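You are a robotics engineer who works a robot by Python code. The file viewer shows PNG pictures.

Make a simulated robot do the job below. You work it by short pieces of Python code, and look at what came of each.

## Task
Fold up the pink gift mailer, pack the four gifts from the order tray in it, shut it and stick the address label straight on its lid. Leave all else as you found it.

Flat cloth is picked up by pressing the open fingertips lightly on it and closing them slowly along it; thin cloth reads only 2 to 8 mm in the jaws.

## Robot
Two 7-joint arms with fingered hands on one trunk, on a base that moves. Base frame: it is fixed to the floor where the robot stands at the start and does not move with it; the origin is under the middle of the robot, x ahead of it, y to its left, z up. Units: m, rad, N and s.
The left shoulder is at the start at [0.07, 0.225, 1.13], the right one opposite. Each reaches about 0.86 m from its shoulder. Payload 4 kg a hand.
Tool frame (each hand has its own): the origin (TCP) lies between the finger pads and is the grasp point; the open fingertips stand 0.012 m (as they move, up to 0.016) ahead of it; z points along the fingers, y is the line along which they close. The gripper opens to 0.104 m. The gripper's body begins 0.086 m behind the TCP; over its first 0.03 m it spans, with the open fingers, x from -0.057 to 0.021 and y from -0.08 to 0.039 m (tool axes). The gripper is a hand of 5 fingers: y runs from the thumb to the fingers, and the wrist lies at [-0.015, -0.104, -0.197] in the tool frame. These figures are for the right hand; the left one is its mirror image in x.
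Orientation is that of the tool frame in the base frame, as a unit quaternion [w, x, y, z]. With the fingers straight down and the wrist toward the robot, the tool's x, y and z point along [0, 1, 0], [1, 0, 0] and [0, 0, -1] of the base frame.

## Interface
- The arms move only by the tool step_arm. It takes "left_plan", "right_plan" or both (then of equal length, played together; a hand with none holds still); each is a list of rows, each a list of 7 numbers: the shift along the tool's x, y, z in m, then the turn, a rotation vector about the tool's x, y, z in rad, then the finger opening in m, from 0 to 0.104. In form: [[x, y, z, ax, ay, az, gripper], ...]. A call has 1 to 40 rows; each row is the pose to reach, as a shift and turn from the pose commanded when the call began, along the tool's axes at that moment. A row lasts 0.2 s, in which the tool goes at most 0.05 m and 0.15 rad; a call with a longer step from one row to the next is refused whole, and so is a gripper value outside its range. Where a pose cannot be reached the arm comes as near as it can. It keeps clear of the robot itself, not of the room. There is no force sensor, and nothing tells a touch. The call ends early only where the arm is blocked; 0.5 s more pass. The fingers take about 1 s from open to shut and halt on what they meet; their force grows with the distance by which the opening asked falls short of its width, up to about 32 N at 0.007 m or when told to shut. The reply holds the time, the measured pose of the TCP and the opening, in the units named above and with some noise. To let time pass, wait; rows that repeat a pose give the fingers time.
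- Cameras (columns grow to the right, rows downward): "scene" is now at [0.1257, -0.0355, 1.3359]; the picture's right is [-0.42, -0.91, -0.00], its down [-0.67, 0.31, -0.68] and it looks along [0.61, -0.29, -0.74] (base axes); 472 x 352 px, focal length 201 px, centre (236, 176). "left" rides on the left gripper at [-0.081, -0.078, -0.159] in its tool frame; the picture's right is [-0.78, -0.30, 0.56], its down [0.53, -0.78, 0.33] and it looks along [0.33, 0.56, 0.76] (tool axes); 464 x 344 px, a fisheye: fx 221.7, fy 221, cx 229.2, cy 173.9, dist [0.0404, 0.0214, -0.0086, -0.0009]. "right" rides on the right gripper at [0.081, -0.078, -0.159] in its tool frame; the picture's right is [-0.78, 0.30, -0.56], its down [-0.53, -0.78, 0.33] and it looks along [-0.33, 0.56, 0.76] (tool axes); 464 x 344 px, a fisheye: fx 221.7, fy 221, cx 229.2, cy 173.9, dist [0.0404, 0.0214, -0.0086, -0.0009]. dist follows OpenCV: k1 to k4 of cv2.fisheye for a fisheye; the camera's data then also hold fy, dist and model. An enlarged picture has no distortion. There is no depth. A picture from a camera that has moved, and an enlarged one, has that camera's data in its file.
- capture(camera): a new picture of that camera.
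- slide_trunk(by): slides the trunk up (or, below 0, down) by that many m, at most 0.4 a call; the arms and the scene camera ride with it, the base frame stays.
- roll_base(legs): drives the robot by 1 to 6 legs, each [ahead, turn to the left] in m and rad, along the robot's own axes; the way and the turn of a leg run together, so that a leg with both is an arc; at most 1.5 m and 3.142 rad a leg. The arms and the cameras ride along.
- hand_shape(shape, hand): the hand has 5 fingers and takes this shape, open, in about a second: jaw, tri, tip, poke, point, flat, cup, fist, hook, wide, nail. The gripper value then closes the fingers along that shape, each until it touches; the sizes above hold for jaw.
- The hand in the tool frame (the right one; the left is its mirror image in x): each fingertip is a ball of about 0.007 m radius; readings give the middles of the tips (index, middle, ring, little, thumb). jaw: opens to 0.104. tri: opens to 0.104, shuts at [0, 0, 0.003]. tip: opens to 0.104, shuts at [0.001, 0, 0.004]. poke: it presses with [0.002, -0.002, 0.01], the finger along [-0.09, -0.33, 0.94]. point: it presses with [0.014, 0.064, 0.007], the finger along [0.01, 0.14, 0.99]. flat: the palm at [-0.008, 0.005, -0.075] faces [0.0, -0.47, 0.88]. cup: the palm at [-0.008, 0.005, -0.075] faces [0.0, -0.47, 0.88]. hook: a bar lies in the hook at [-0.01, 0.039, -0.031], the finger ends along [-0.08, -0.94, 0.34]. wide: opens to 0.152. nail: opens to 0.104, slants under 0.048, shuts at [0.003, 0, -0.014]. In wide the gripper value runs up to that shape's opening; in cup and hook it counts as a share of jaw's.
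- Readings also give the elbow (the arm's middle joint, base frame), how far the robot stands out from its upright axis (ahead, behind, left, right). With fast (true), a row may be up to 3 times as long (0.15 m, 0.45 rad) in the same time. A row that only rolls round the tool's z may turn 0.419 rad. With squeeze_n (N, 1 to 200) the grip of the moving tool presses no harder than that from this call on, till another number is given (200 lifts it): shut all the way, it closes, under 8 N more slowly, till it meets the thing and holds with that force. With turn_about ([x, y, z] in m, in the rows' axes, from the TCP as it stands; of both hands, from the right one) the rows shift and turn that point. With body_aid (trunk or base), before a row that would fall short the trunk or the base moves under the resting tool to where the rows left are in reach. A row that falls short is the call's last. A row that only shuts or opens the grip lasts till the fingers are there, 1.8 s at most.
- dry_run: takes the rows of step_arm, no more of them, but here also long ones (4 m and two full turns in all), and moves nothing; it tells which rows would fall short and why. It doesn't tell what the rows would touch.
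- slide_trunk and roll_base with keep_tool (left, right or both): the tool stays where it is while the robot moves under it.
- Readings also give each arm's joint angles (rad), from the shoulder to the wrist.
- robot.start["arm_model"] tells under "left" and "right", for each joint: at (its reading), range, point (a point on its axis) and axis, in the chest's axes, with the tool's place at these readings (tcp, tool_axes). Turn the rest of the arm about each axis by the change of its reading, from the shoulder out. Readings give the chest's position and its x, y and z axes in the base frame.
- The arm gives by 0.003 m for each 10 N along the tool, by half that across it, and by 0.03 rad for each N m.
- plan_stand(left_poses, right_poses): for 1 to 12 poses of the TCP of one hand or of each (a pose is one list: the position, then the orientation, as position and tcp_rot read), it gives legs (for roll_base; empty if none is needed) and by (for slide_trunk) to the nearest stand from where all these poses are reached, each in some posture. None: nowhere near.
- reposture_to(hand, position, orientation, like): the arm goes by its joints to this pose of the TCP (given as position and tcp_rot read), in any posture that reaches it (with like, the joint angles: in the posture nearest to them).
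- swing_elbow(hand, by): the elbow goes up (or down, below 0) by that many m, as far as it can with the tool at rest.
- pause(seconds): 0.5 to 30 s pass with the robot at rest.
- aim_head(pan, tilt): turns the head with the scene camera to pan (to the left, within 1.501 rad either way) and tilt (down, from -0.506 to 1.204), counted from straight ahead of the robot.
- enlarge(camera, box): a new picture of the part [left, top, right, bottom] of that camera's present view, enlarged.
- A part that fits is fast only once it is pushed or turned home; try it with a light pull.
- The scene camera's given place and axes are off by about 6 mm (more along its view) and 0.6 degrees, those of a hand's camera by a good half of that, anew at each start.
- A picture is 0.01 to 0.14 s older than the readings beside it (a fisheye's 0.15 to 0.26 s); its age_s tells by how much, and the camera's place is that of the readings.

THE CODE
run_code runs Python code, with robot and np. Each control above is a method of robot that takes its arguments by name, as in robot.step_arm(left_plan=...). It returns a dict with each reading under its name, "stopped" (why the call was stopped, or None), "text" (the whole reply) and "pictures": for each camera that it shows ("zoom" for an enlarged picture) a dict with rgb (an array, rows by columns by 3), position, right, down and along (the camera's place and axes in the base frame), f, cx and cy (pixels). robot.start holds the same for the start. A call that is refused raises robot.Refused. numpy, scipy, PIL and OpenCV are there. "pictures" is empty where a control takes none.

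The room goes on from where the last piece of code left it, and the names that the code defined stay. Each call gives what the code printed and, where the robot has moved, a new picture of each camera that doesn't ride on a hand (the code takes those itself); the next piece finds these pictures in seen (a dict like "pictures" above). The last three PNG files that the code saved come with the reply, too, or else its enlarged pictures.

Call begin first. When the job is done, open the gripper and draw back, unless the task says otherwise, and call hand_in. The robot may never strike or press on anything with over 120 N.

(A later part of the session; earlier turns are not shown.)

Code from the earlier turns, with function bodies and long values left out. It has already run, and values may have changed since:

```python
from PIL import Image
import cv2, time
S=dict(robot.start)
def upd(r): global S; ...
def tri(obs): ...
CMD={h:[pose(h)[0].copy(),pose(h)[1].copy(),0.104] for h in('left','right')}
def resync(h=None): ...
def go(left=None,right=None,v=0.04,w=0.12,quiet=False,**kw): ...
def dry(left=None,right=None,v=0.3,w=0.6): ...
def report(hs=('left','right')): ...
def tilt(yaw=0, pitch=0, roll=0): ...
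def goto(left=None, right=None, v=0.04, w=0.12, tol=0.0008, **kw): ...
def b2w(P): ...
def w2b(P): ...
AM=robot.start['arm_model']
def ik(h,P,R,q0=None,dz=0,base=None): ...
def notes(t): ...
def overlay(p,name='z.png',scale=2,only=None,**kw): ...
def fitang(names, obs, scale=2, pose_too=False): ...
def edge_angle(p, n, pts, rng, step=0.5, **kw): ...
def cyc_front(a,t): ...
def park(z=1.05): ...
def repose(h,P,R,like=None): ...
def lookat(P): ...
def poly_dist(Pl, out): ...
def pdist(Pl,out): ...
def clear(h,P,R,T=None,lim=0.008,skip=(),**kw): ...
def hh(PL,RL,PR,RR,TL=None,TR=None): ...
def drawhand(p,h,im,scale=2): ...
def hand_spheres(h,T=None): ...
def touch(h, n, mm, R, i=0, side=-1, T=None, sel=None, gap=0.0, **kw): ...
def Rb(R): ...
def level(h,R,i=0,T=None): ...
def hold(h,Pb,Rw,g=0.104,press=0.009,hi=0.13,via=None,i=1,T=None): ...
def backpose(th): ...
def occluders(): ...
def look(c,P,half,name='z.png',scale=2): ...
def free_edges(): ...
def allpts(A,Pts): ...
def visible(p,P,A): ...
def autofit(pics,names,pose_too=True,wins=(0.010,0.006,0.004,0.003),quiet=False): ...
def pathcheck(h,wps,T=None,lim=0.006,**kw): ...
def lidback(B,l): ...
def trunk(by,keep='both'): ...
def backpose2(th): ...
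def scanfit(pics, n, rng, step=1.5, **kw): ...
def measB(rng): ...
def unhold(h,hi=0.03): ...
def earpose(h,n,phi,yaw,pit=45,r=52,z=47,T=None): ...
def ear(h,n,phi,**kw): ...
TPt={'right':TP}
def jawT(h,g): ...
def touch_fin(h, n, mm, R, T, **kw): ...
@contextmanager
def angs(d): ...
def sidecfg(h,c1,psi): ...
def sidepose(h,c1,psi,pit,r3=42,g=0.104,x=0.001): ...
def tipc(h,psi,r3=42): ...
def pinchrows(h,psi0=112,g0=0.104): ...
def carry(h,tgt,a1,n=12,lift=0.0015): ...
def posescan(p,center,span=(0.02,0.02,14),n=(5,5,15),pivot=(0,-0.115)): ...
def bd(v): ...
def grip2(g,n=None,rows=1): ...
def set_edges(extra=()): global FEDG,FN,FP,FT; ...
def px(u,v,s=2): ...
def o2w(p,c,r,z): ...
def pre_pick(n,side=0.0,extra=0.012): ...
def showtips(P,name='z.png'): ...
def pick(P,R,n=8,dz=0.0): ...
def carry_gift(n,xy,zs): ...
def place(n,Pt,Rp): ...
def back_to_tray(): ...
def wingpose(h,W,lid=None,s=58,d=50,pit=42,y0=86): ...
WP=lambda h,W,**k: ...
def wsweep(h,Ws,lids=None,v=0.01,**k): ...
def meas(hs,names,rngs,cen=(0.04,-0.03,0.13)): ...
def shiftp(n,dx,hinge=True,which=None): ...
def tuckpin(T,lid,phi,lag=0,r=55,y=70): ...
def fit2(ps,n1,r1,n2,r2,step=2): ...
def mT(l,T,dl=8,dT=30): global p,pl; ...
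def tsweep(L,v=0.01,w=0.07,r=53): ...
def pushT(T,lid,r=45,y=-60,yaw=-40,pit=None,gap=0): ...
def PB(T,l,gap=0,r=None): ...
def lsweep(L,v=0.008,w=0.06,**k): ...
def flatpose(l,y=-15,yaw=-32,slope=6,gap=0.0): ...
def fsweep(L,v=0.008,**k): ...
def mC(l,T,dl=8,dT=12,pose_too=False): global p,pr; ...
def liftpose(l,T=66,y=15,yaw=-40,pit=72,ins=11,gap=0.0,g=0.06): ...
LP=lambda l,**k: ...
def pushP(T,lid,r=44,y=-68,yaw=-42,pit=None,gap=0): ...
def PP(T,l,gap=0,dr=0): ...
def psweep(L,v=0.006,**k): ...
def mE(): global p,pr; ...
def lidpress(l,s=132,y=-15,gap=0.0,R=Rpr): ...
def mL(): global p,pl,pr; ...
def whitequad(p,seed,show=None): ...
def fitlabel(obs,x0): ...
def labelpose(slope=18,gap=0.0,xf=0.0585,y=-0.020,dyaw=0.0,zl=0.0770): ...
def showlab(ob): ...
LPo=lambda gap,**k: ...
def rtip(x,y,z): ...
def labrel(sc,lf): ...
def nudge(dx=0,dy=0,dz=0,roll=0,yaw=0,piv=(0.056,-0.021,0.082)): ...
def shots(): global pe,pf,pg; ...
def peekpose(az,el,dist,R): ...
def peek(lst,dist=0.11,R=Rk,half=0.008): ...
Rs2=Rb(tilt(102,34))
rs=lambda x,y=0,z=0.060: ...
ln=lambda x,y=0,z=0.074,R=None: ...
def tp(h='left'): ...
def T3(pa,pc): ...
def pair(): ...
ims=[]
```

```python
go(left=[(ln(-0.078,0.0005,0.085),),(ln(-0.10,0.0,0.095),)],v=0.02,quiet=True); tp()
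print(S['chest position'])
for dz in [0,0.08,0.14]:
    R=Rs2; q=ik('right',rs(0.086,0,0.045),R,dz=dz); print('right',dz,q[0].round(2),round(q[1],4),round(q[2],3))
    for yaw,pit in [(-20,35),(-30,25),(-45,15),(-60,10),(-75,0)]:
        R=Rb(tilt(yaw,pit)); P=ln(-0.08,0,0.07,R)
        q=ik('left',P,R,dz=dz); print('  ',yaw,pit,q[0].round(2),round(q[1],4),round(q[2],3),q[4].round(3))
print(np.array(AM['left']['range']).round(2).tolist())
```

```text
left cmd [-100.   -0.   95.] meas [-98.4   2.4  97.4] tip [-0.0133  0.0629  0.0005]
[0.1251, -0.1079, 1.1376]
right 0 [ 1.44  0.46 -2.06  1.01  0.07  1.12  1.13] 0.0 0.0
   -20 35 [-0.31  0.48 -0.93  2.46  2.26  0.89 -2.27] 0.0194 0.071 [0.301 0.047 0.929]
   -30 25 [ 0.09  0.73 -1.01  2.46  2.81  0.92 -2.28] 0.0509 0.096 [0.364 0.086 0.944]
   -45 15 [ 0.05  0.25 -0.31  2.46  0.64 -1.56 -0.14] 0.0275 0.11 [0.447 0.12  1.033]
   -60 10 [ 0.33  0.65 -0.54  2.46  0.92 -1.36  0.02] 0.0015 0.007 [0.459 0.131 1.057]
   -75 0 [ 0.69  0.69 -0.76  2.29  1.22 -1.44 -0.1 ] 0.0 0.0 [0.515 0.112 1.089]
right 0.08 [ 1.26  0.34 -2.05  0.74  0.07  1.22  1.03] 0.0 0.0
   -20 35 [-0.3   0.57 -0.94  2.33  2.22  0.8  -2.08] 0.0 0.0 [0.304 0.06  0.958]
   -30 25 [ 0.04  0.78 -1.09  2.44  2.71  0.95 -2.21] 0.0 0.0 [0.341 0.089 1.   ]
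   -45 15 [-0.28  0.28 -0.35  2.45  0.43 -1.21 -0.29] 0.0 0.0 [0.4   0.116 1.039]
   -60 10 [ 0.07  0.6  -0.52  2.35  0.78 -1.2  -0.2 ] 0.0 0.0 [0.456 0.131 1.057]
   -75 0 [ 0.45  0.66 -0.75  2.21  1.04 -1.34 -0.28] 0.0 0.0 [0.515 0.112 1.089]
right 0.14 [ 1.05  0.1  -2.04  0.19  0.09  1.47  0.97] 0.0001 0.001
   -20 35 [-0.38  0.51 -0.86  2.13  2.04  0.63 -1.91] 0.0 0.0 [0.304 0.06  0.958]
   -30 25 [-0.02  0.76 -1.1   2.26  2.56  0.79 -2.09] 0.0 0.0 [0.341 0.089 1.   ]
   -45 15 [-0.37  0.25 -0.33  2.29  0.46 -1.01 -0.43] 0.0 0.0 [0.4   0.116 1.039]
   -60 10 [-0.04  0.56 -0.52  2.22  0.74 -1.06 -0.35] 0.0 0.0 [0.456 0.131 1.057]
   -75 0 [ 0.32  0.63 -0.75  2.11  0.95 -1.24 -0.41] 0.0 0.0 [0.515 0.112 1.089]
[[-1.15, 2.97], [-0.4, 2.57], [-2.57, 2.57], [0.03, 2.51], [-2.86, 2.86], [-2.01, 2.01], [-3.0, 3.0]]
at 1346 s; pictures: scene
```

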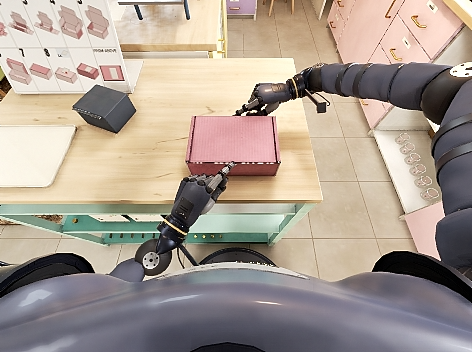

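```python
Rs2=Rb(tilt(98,34))
go(right=(rs(0.098,0,0.055),Rs2,0.0),left=(ln(-0.105,0.0,0.11),),v=0.02,quiet=True)
trunk(0.08)
for h in('left','right'): resync(h)
Rn_=Rb(tilt(-26,30))
wl=[(ln(-0.095,0.0,0.10),Rn_,0.0)]
print(clear('right',rs(0.086,0,0.045),Rs2,TPt['right'],0.012)); print(clear('left',ln(-0.08,0,0.072),Rn_,TPt['left'],0.012))
if pathcheck('left',wl,TPt['left'],0.006): goto(left=wl,v=0.04)
goto(right=(rs(0.089,0,0.045),Rs2,0.0),v=0.01)
tp(); tp('right')
a=look('scene',b2w([-0.085,0,0.08]),0.04,'z.png'); b=look('left',b2w([-0.085,0,0.08]),0.04,'l.png'); c=look('right',b2w([0.08,0,0.05]),0.05,'r.png')
```

```text
None [] [0.1256, -0.1076, 1.2158]
left pos [ 0.4823 -0.0268  0.88  ] err [-0.0004  0.0015  0.0022] rot err 0.005 gap 0.0962 elbow [0.14 0.36 0.96] q [-0.37  0.68 -0.84  2.14  1.08  0.51 -0.94]
right pos [ 0.7235 -0.1104  0.8433] err [-0.0005  0.0014  0.0012] rot err 0.008 gap 0.0 elbow [ 0.52 -0.4   1.12] q [ 1.3   0.39 -2.06  0.84  0.11  1.12  1.05]
[('B', 'index_tip', 2), ('lid', 'index1', 6)]
[('F', 'index_tip', -6), ('lid', 'index_tip', -1), ('T', 'index_tip', -1)]
path 7 rows; clear
Traceback (most recent call last):
  File "code218", line 8, in <module>
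    if pathcheck('left',wl,TPt['left'],0.006): goto(left=wl,v=0.04)
                                               ~~~~^^^^^^^^^^^^^^^^
  File "code12", line 8, in goto
    ok=go(left,right,v,w,quiet=True,**kw)
  File "code4", line 48, in go
    return play(build(left,right,v,w),quiet,**kw)
  File "code31", line 11, in play
    if 'every row is in reach' not in d['text']: raise Abort('DRY: '+str(notes(d['text'])))
                                                 ^^^^^^^^^^^^^^^^^^^^^^^^^^^^^^^^^^^^^^^^^^
Abort: DRY: ["left hand would fall short: row 5 (row 5: the arm would meet the robot's body; short by 0.002 m and 0.052 rad; the last pose is in reach with the trunk moved by 0.05 m; with body_aid the robot looks for a place from which the rows are in reach)"]
at 1348 s; pictures: scene
```

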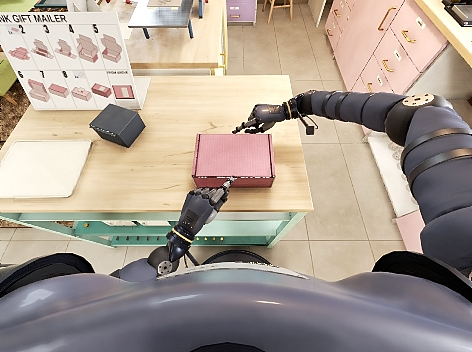

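```python
r=upd(robot.roll_base(legs=[[-0.03,0.0]],keep_tool='both')); print(r['stopped'],notes(r['text'])); report()
for h in('left','right'): resync(h)
Rn_=Rb(tilt(-28,32))
wl=[(ln(-0.095,0.0,0.095),Rn_,0.0)]
dry(left=wl)
print(CMD['left'][2],CMD['right'][2])
```

```text
None []
left pos [ 0.4848 -0.027   0.8806] err [ 0.0025 -0.0002  0.0006] rot err 0.003 gap 0.0962 elbow [0.12 0.35 0.95] q [-0.31  0.65 -0.8   2.11  1.12  0.44 -0.93]
right pos [ 0.7247 -0.1116  0.8432] err [ 0.0013 -0.0013 -0.0001] rot err 0.0 gap 0.0 elbow [ 0.49 -0.35  1.11] q [ 1.25  0.26 -2.05  0.53  0.11  1.28  1.09]
every row is in reach
left fingertips at the last pose, as now bent (base frame): [[0.464, -0.22, 0.917], [0.421, -0.138, 0.928], [0.429, -0.124, 0.931], [0.436, -0.114, 0.935], [0.432, -0.193, 0.923]]
0.0 0.0
at 1350 s; pictures: scene
```

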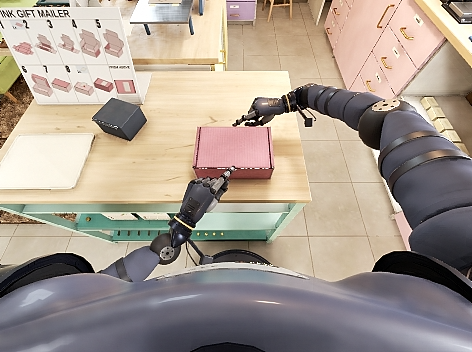

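```python
goto(left=wl,v=0.04)
goto(right=(rs(0.088,0,0.045),Rs2,0.0),v=0.01)
goto(left=(ln(-0.084,0.0,0.085),Rn_,0.0),v=0.01)
tp(); tp('right')
a=look('scene',b2w([-0.082,0,0.08]),0.03,'z.png'); b=look('left',b2w([-0.082,0,0.08]),0.03,'l.png'); c=look('right',b2w([-0.082,0,0.08]),0.03,'r.png')
```

```text
left pos [ 0.4708 -0.0188  0.8827] err [-0.0008  0.0004 -0.0012] rot err 0.004 gap 0.0962 elbow [0.04 0.23 0.93] q [-0.55  0.22 -0.44  2.43  0.02 -0.64 -0.07]
right pos [ 0.7146 -0.1114  0.8326] err [0.0007 0.0001 0.0005] rot err 0.009 gap 0.0 elbow [ 0.49 -0.36  1.1 ] q [ 1.23  0.29 -2.04  0.58  0.11  1.25  1.05]
left pos [ 0.482  -0.0197  0.8744] err [-0.0006 -0.0002  0.0005] rot err 0.009 gap 0.0962 elbow [0.05 0.23 0.92] q [-0.5   0.21 -0.44  2.39  0.03 -0.65 -0.07]
left cmd [-84.  -0.  85.] meas [-83.9  -0.2  84.4] tip [-0.0133  0.0629  0.0005]
right cmd [88. -0. 45.] meas [88.8 -0.2 44.9] tip [0.0139 0.0619 0.0001]
at 1356 s; pictures: scene, z.png, l.png, r.png
```

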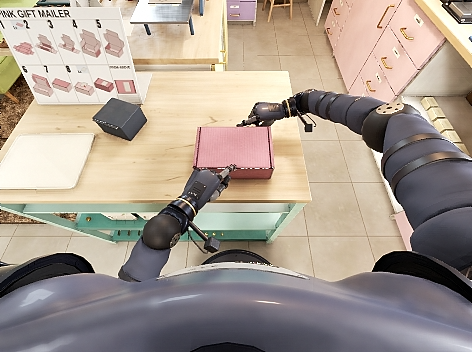

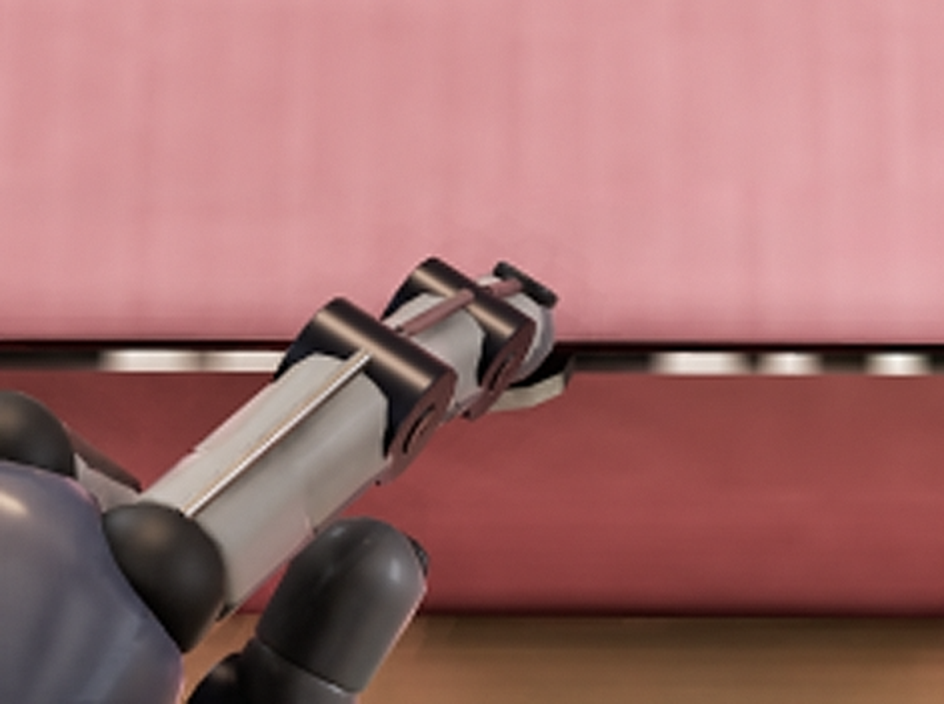

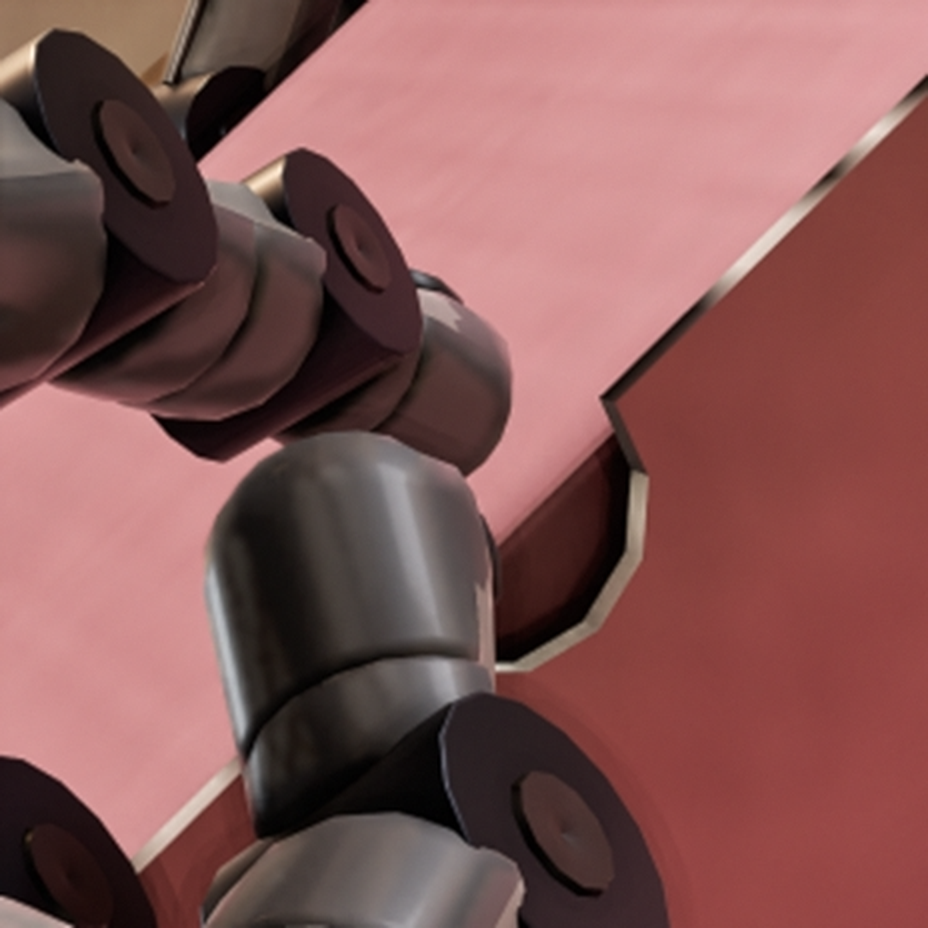

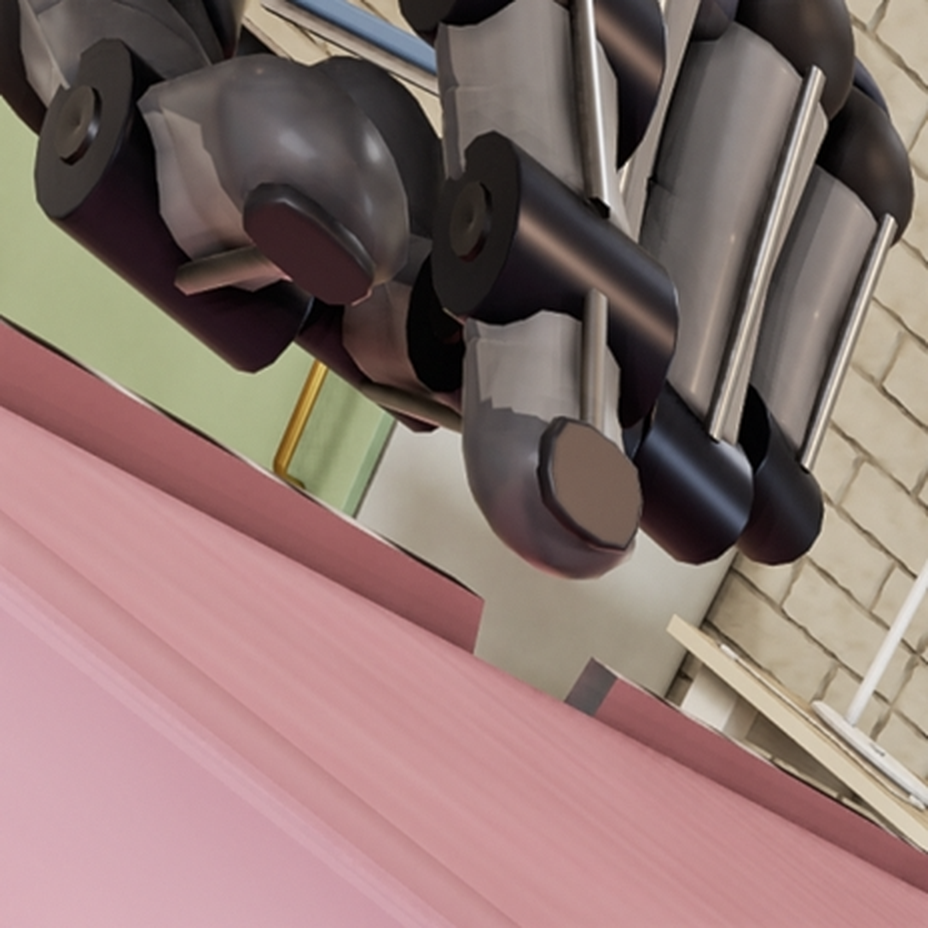

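```python
def T3(obs):
    X,e=tri([(p,*px(*uv)) for p,uv in obs]); print((w2b(X)*1000).round(1),e); return w2b(X)
n1=T3([(b,(601,399)),(c,(484,598))])
bc=T3([(b,(440,395)),(c,(562,505))])
print(((bc-n1)*1000).round(1))
T3([(b,(601,399)),(c,(484,598)),(a,(577,352))]); T3([(b,(440,395)),(c,(562,505)),(a,(503,325))])
```

```text
[-75.8 -11.3  75.4] [0.0005, 0.0005]
[-78.9  -2.5  84.8] [0.0003, 0.0003]
[-3.1  8.8  9.4]
[-77.2 -10.9  75.2] [0.001, 0.0008, 0.0012]
[-79.6  -2.2  84.7] [0.0005, 0.0004, 0.0005]
at 1356 s; pictures: none, as the robot has not moved
```

```python
def pair(cx=-0.08,cz=0.075):
    global a,b,c
    a=look('scene',b2w([cx,0,cz]),0.02,None); c=look('right',b2w([cx,0,cz]),0.025,None); b=look('left',b2w([cx,0,cz]),0.025,None)
    return np.vstack([cv2.resize(a['rgb'],(440,330),interpolation=cv2.INTER_CUBIC),cv2.resize(c['rgb'],(440,440),interpolation=cv2.INTER_CUBIC),cv2.resize(b['rgb'],(440,440),interpolation=cv2.INTER_CUBIC)])
ims=[]
go(right=(rs(0.0855,0,0.045),),left=(ln(-0.083,0.0015,0.0725),),v=0.006,quiet=True); tp(); ims.append(pair())
go(left=(ln(-0.077,0.0015,0.0715),),v=0.004,quiet=True); tp(); ims.append(pair())
go(left=(ln(-0.072,0.0015,0.0695),),v=0.004,quiet=True); tp(); tp('right'); ims.append(pair())
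Image.fromarray(np.hstack(ims)).save('z.png')
```

```text
left cmd [-83.    1.5  72.5] meas [-80.8   2.1  73.4] tip [-0.0133  0.0629  0.0005]
left cmd [-77.    1.5  71.5] meas [-76.8   1.4  72.4] tip [-0.0143  0.0625 -0.0004]
left cmd [-72.    1.5  69.5] meas [-76.2   1.1  71.9] tip [-0.015   0.061   0.0001]
right cmd [85.5 -0.  45. ] meas [89.4 -1.8 45.9] tip [ 0.0135  0.0622 -0.0008]
at 1358 s; pictures: scene, z.png
```

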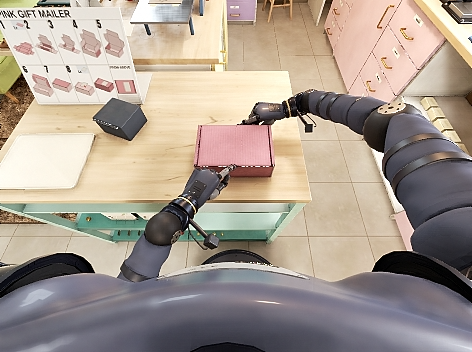

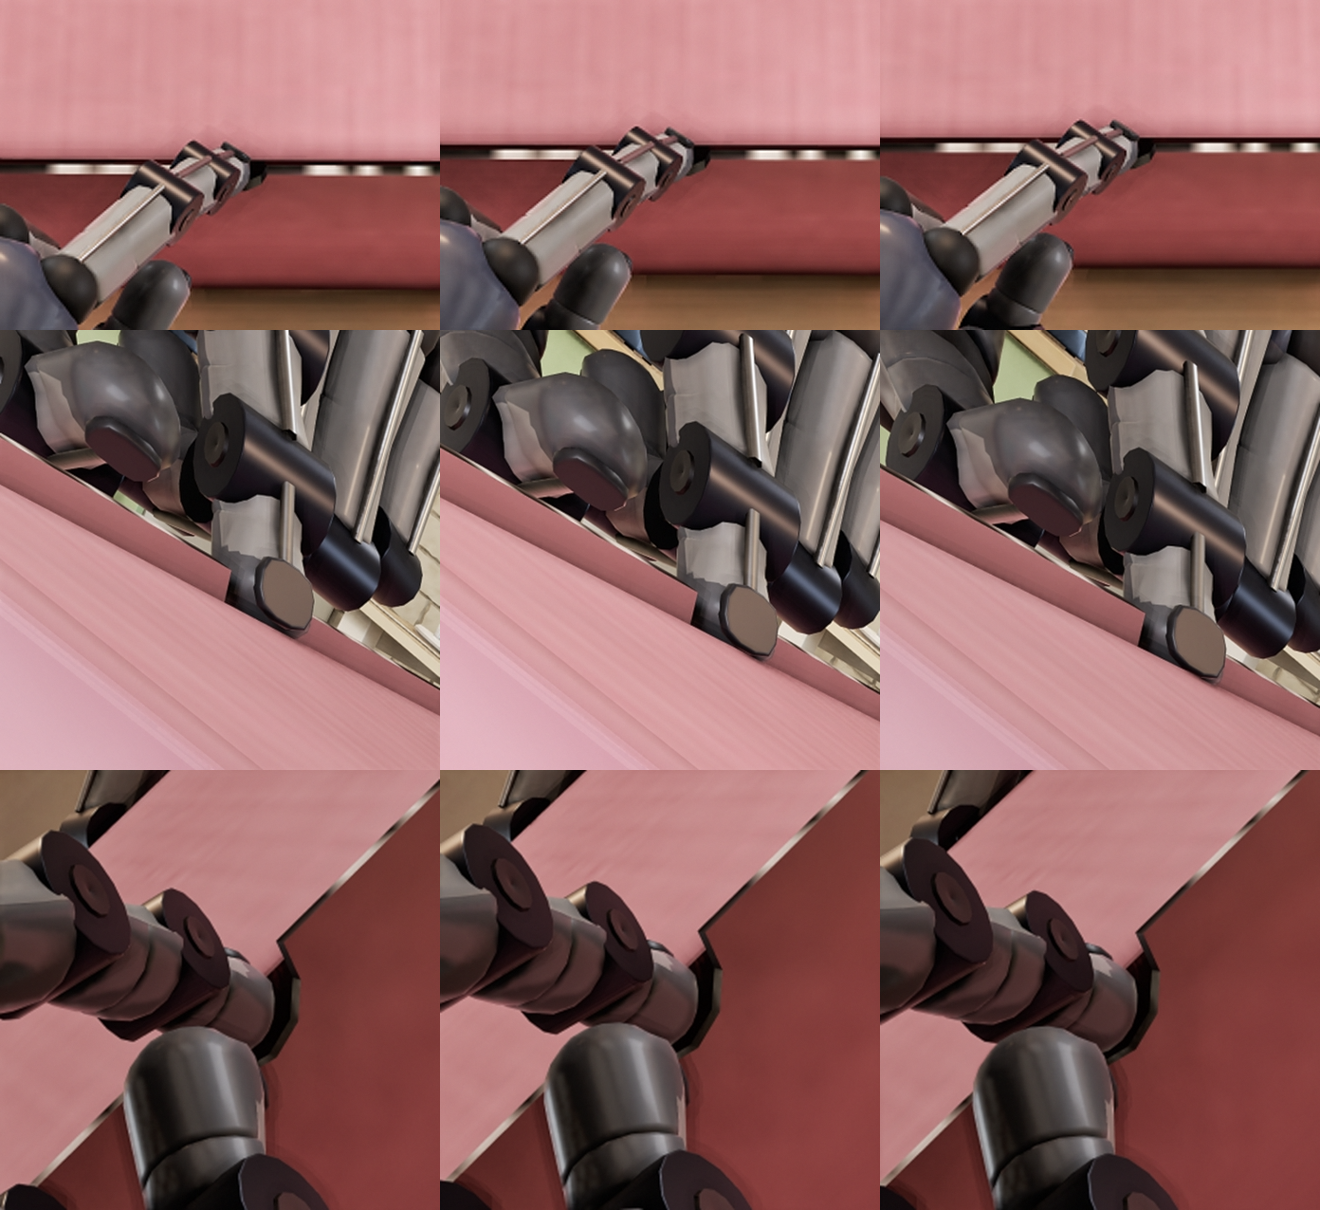

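```python
go(left=[(ln(-0.083,0.0015,0.072),),(ln(-0.086,0.0015,0.085),),(ln(-0.095,0.025,0.10),)],v=0.015,quiet=True); tp(); tp('right')
a=look('scene',b2w([-0.078,0,0.072]),0.02,'z.png'); b=look('left',b2w([-0.078,0,0.072]),0.02,'l.png'); c=look('right',b2w([-0.078,0,0.072]),0.02,'r.png')
for p in(a,b,c): print((w2b(p['position'])*1000).round())
```

```text
left cmd [-95.  25. 100.] meas [-93.1  23.   99.5] tip [-0.0142  0.0619  0.    ]
right cmd [85.5 -0.  45. ] meas [86.  -1.7 47.1] tip [ 0.0137  0.0626 -0.0016]
[-365.  -13.  580.]
[-300.   60.  163.]
[  46. -213.   99.]
at 1360 s; pictures: scene, z.png, l.png, r.png
```

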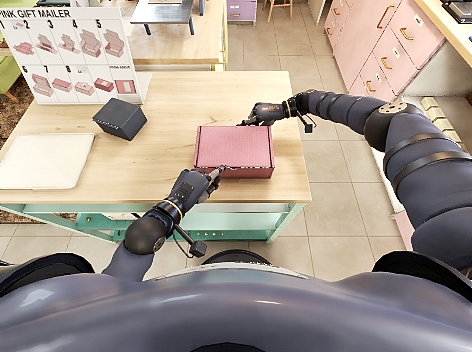

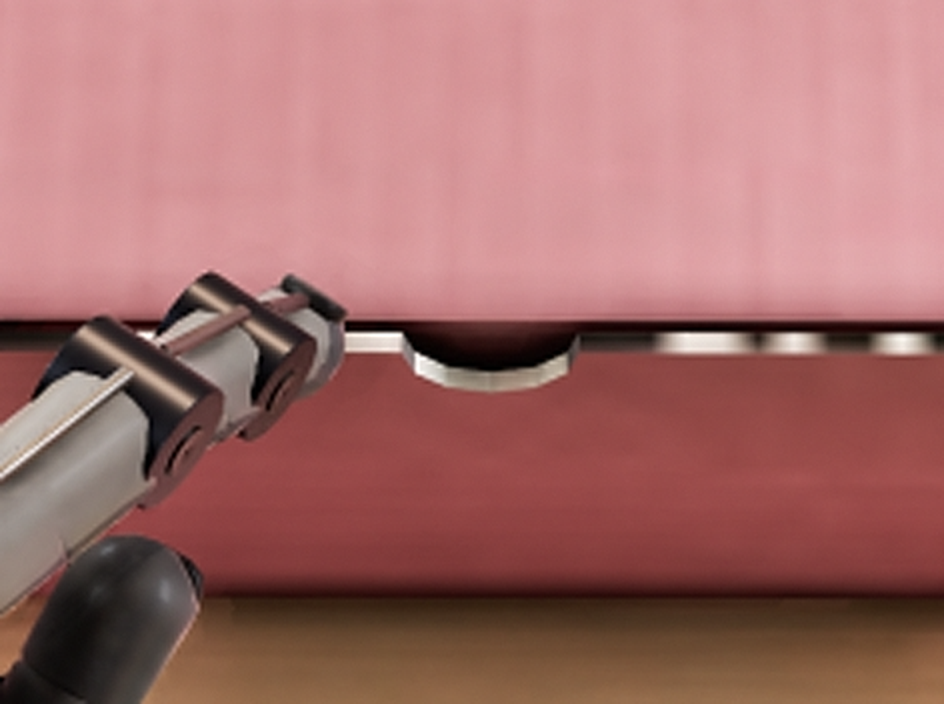

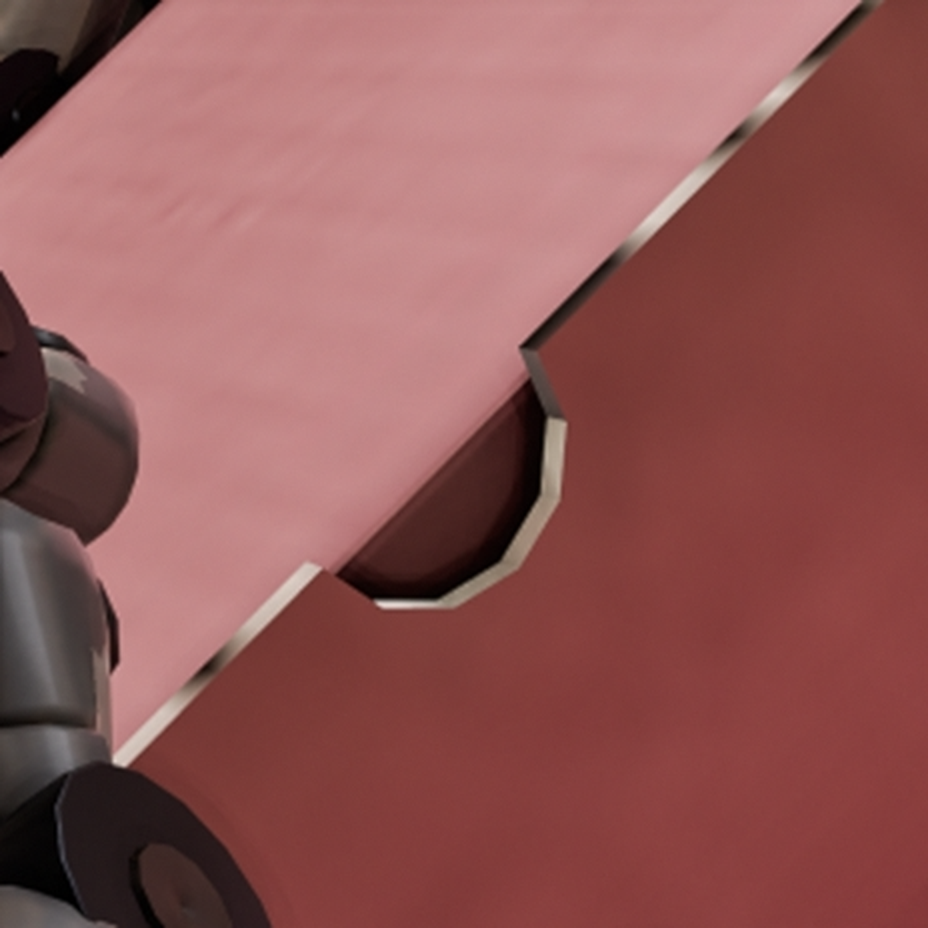

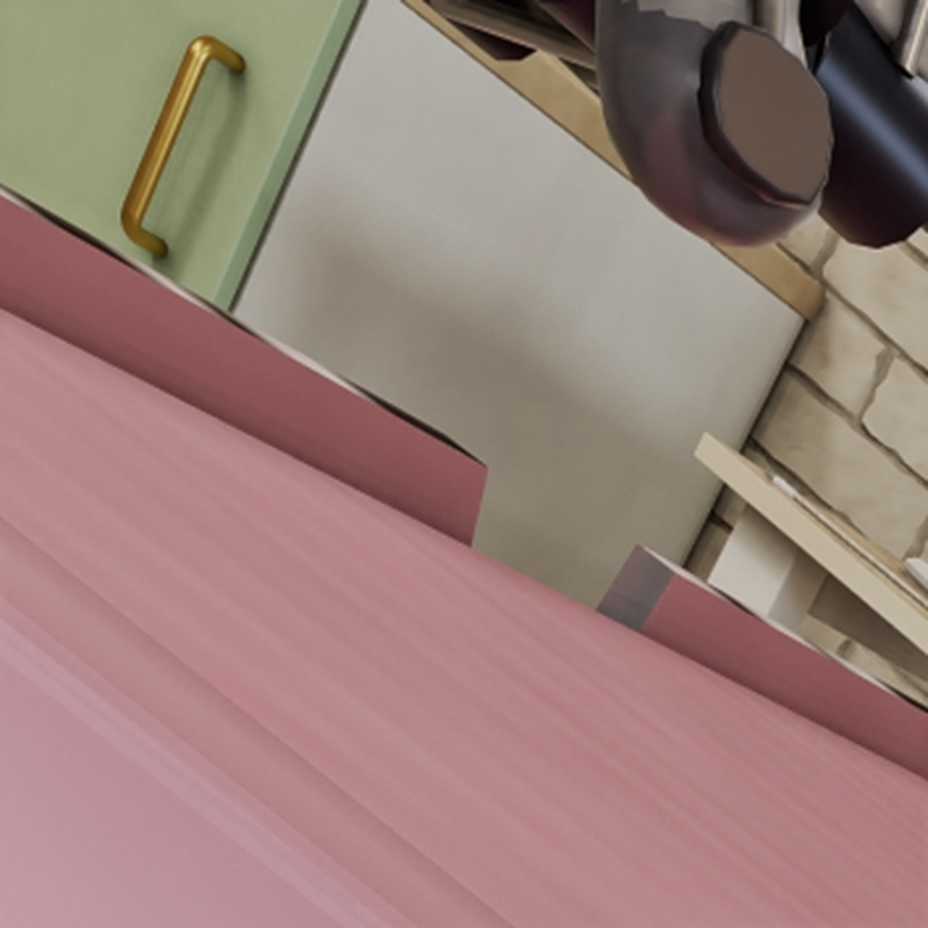

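```python
n2=T3([(b,(521,347)),(c,(488,467))]); n3=T3([(b,(306,563)),(c,(671,572))])
sh=n2-n1; print(sh*1000)
x0=-0.084+sh[0]-0.003; y0=0.002+sh[1]; print(x0,y0)
ims=[]
go(left=[(ln(x0,y0,0.085),),(ln(x0,y0,0.074),)],v=0.012,quiet=True); tp(); ims.append(pair())
go(left=(ln(x0,y0,0.071),),v=0.004,quiet=True); tp(); ims.append(pair())
go(left=(ln(x0,y0,0.068),),v=0.004,quiet=True); tp(); ims.append(pair())
Image.fromarray(np.hstack(ims)).save('z.png')
```

```text
[-74.  -10.8  74.6] [0.0001, 0.0001]
[-74.6  11.5  74.6] [0.0003, 0.0003]
[ 1.7785  0.4913 -0.805 ]
-0.08522152468055781 0.0024913046225973033
left cmd [-85.2   2.5  74. ] meas [-84.    1.6  73. ] tip [-0.0142  0.0619  0.    ]
left cmd [-85.2   2.5  71. ] meas [-85.3   0.9  71.8] tip [-0.0142  0.0619  0.    ]
left cmd [-85.2   2.5  68. ] meas [-84.7   1.   68. ] tip [-0.0142  0.0619  0.    ]
at 1362 s; pictures: scene, z.png
```

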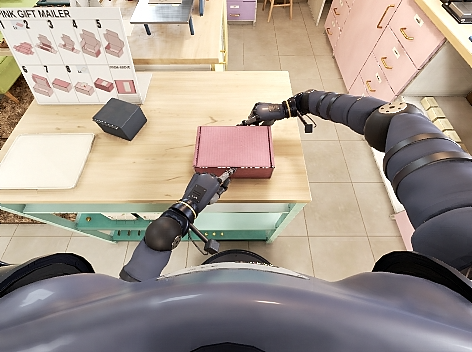

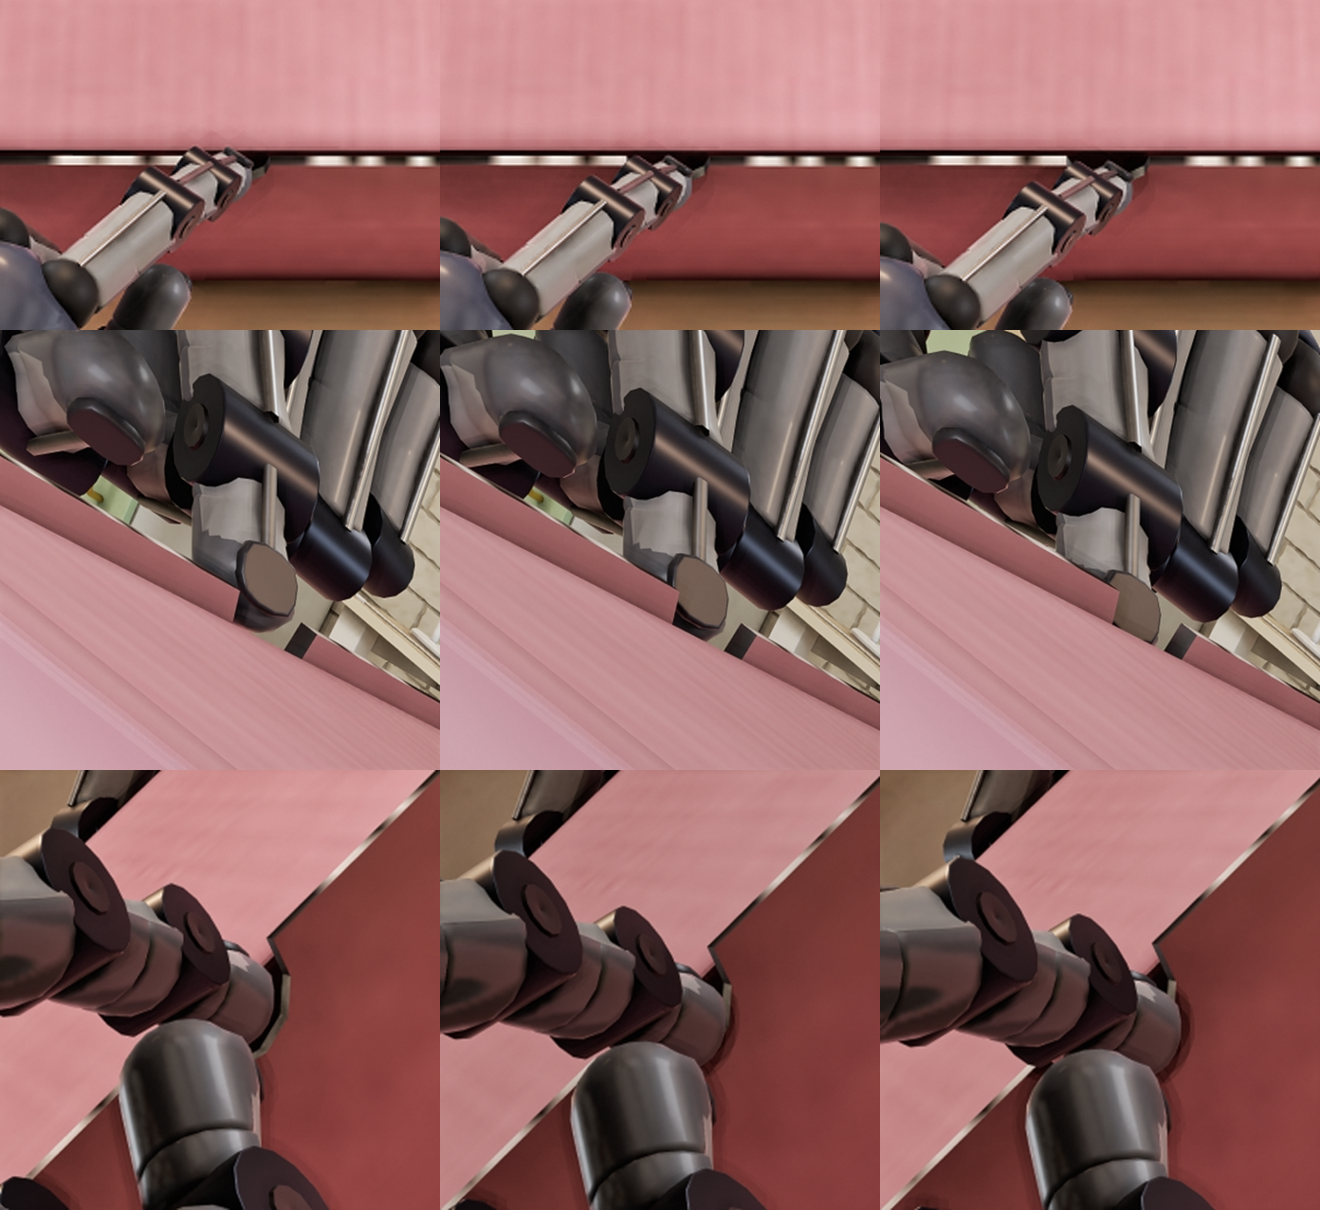

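```python
ims=[]
go(left=[(ln(x0,y0+0.001,0.0695),),(ln(-0.079,y0+0.001,0.0695),)],v=0.004,quiet=True); tp(); ims.append(pair())
go(left=(ln(-0.072,y0+0.001,0.0695),),v=0.004,quiet=True); tp(); tp('right'); ims.append(pair())
go(left=(ln(-0.071,y0+0.001,0.074),),v=0.006,quiet=True); tp(); tp('right'); ims.append(pair())
Image.fromarray(np.hstack(ims)).save('z.png')
```

```text
left cmd [-79.    3.5  69.5] meas [-79.6   2.3  68.5] tip [-0.0154  0.0614 -0.0002]
left cmd [-72.    3.5  69.5] meas [-75.8   1.7  70.1] tip [-0.0148  0.0601  0.0005]
right cmd [85.5 -0.  45. ] meas [91.  -2.  45.9] tip [0.0133 0.0612 0.0002]
left cmd [-71.    3.5  74. ] meas [-73.7   3.6  71. ] tip [-0.0137  0.0606  0.    ]
right cmd [85.5 -0.  45. ] meas [91.7 -1.2 46.6] tip [0.0134 0.0621 0.    ]
at 1365 s; pictures: scene, z.png
```

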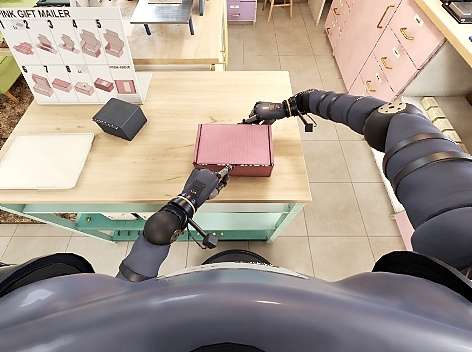

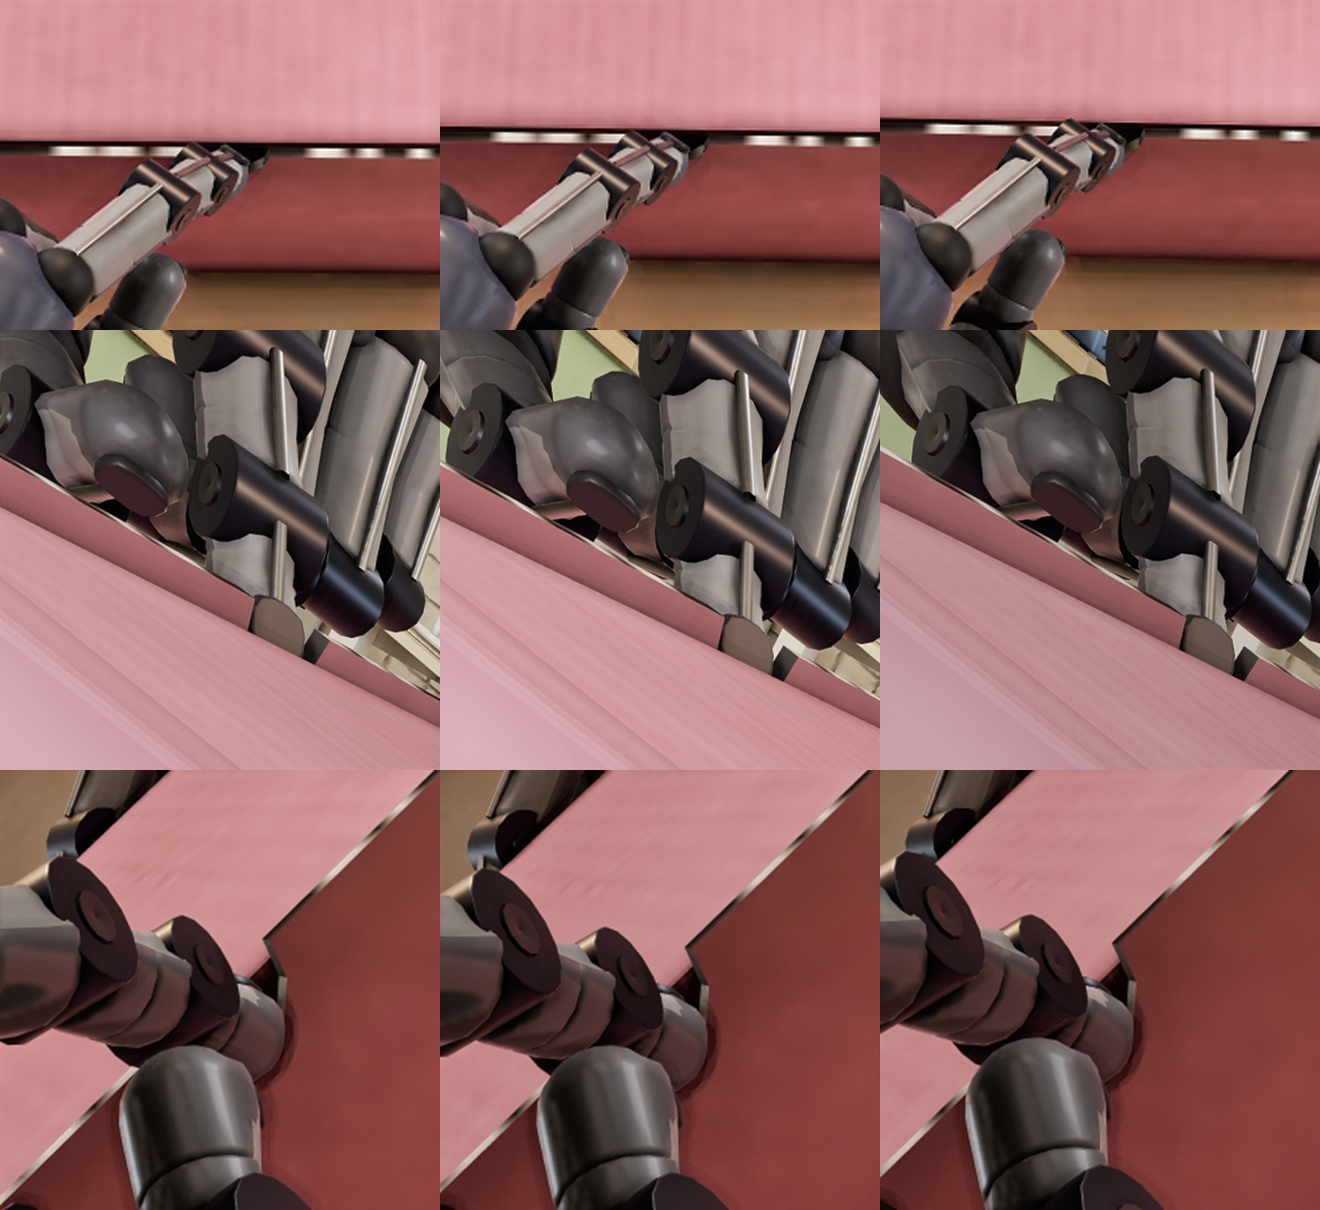

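```python
ims=[]
go(left=[(ln(-0.072,y0+0.001,0.071),),(ln(-0.087,y0+0.001,0.071),),(ln(-0.087,y0+0.0005,0.0722),)],v=0.006,quiet=True); tp(); ims.append(pair())
go(left=[(ln(-0.080,y0+0.0005,0.0722),)],v=0.004,quiet=True); tp(); tp('right'); ims.append(pair())
go(left=(ln(-0.073,y0+0.0005,0.0715),),v=0.004,quiet=True); tp(); tp('right'); ims.append(pair())
Image.fromarray(np.hstack(ims)).save('z.png')
```

```text
left cmd [-87.    3.   72.2] meas [-83.5   0.4  77.3] tip [-0.0143  0.067  -0.0016]
left cmd [-80.    3.   72.2] meas [-81.4   2.4  71.7] tip [-0.0155  0.0605  0.0001]
right cmd [85.5 -0.  45. ] meas [86.7  0.6 46.4] tip [0.0141 0.0638 0.0002]
left cmd [-73.    3.   71.5] meas [-77.2   2.8  69.8] tip [-0.0144  0.0588  0.0007]
right cmd [85.5 -0.  45. ] meas [91.1 -1.1 47.1] tip [0.0115 0.0623 0.0007]
at 1368 s; pictures: scene, z.png
```

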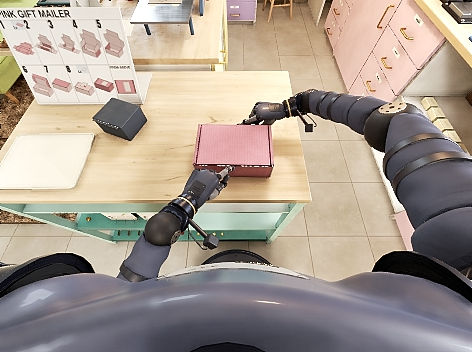

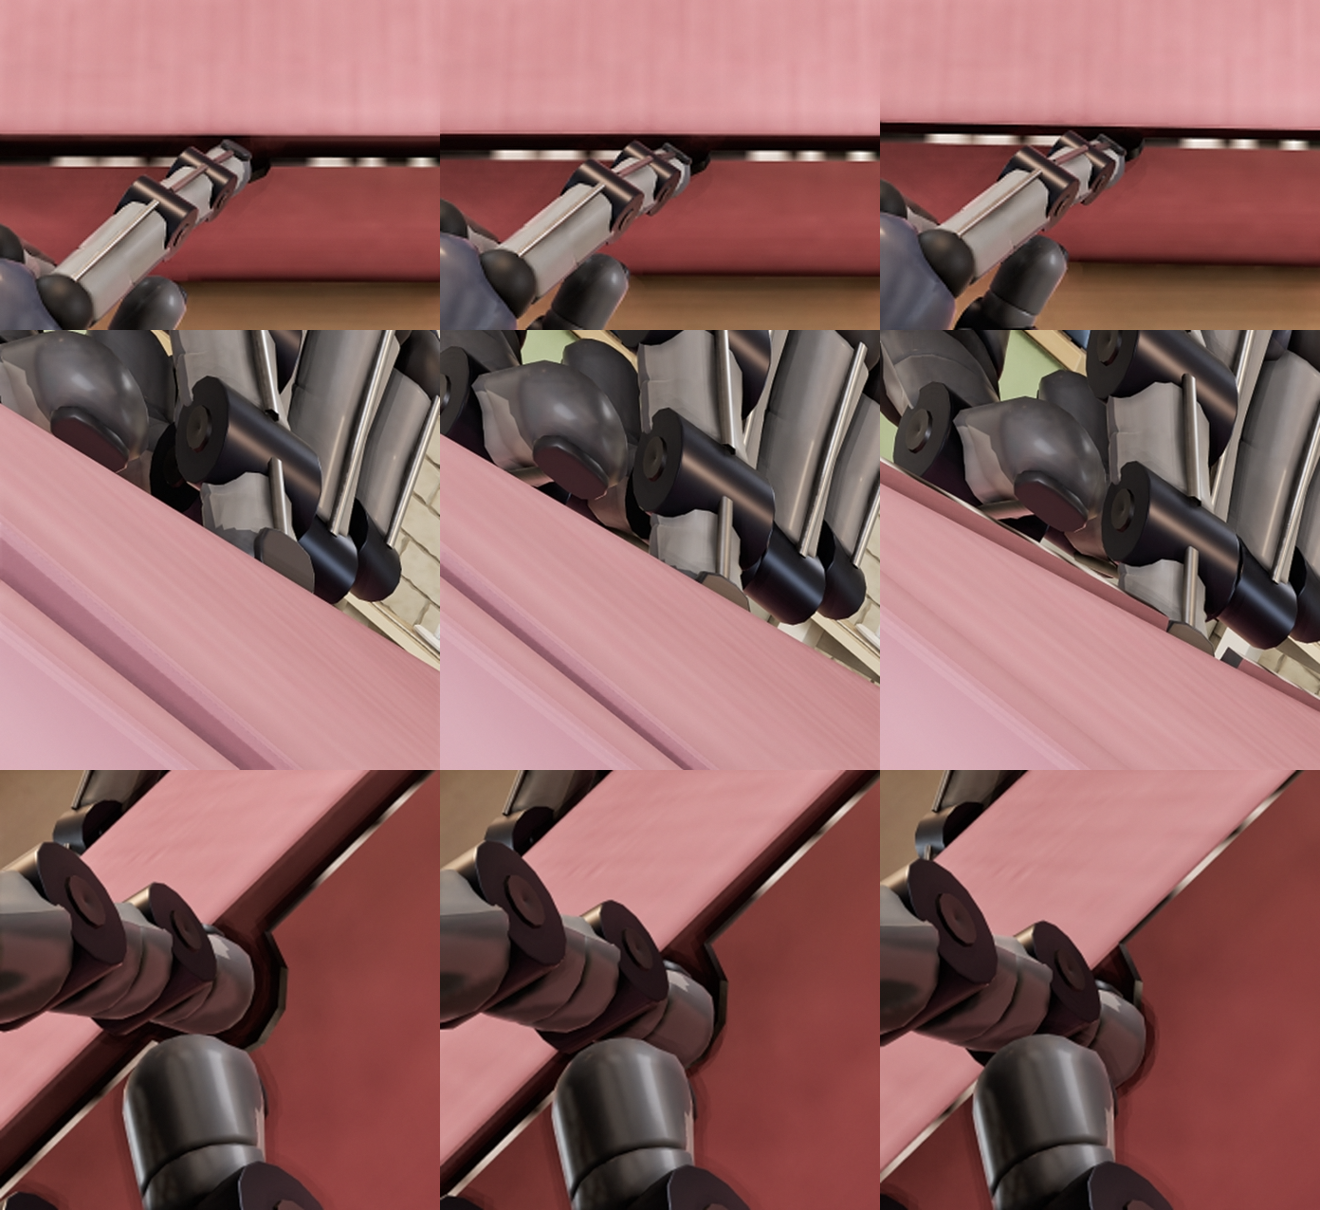

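```python
ims=[]
go(left=[(ln(-0.076,y0+0.0005,0.078),)],v=0.004,quiet=True); tp(); tp('right'); ims.append(pair())
go(left=[(ln(-0.076,y0+0.0005,0.086),)],v=0.004,quiet=True); tp(); tp('right'); ims.append(pair(cz=0.08))
Image.fromarray(np.hstack(ims)).save('z.png')
```

```text
left cmd [-76.   3.  78.] meas [-75.3   4.8  77.3] tip [-0.0125  0.063   0.0007]
right cmd [85.5 -0.  45. ] meas [90.3 -2.8 46.9] tip [ 0.0134  0.0614 -0.0002]
left cmd [-76.   3.  86.] meas [-76.6   1.3  87.8] tip [-0.0153  0.0636 -0.0014]
right cmd [85.5 -0.  45. ] meas [90.1 -2.  45.5] tip [0.0137 0.0623 0.0003]
at 1370 s; pictures: scene, z.png
```

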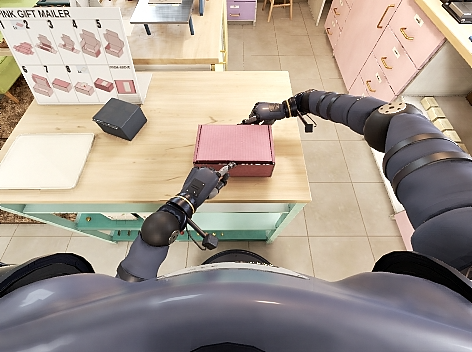

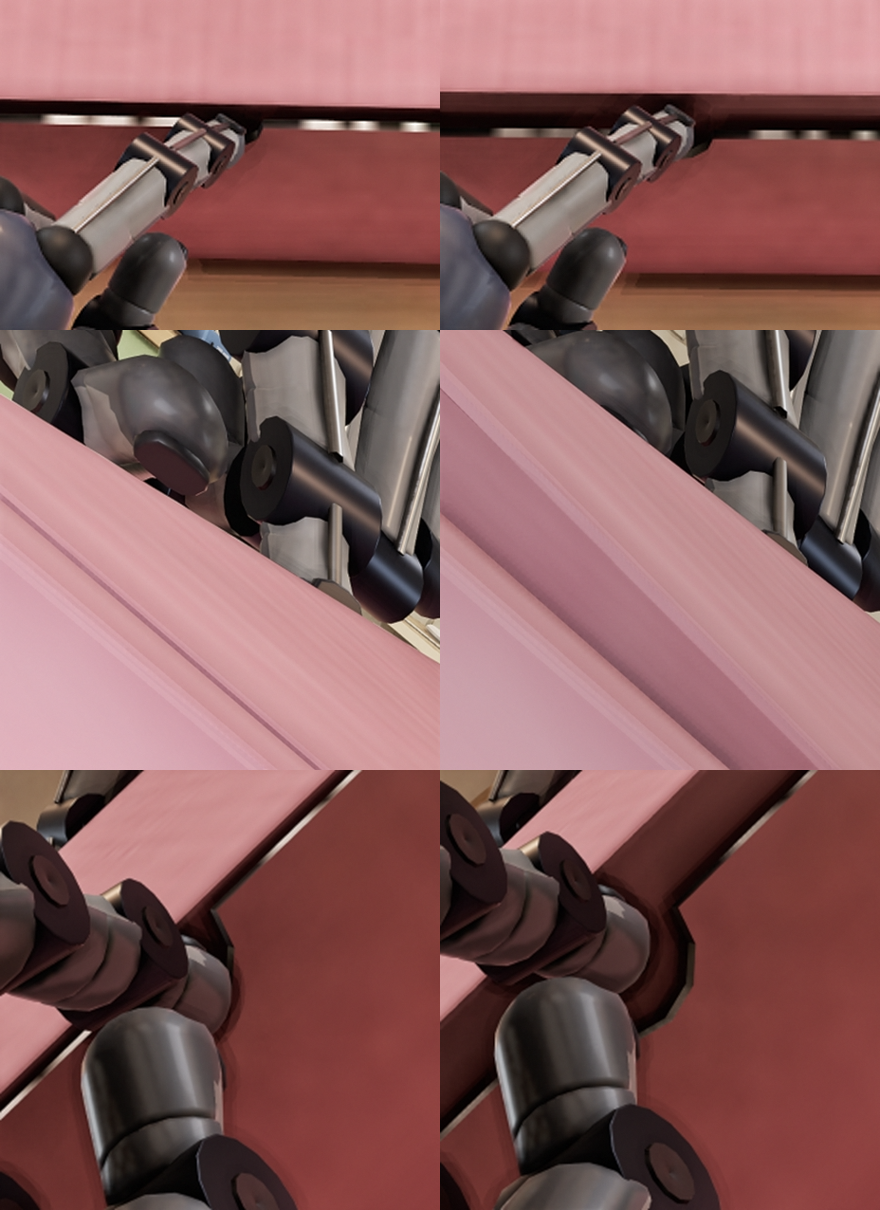

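```python
a=look('scene',b2w([0,0,0.05]),0.13,'z.png'); b=look('left',b2w([-0.08,-0.03,0.04]),0.09,'l.png'); c=look('right',b2w([0.0,-0.11,0.05]),0.12,'r.png')
```

```text
at 1370 s; pictures: z.png, l.png, r.png
```

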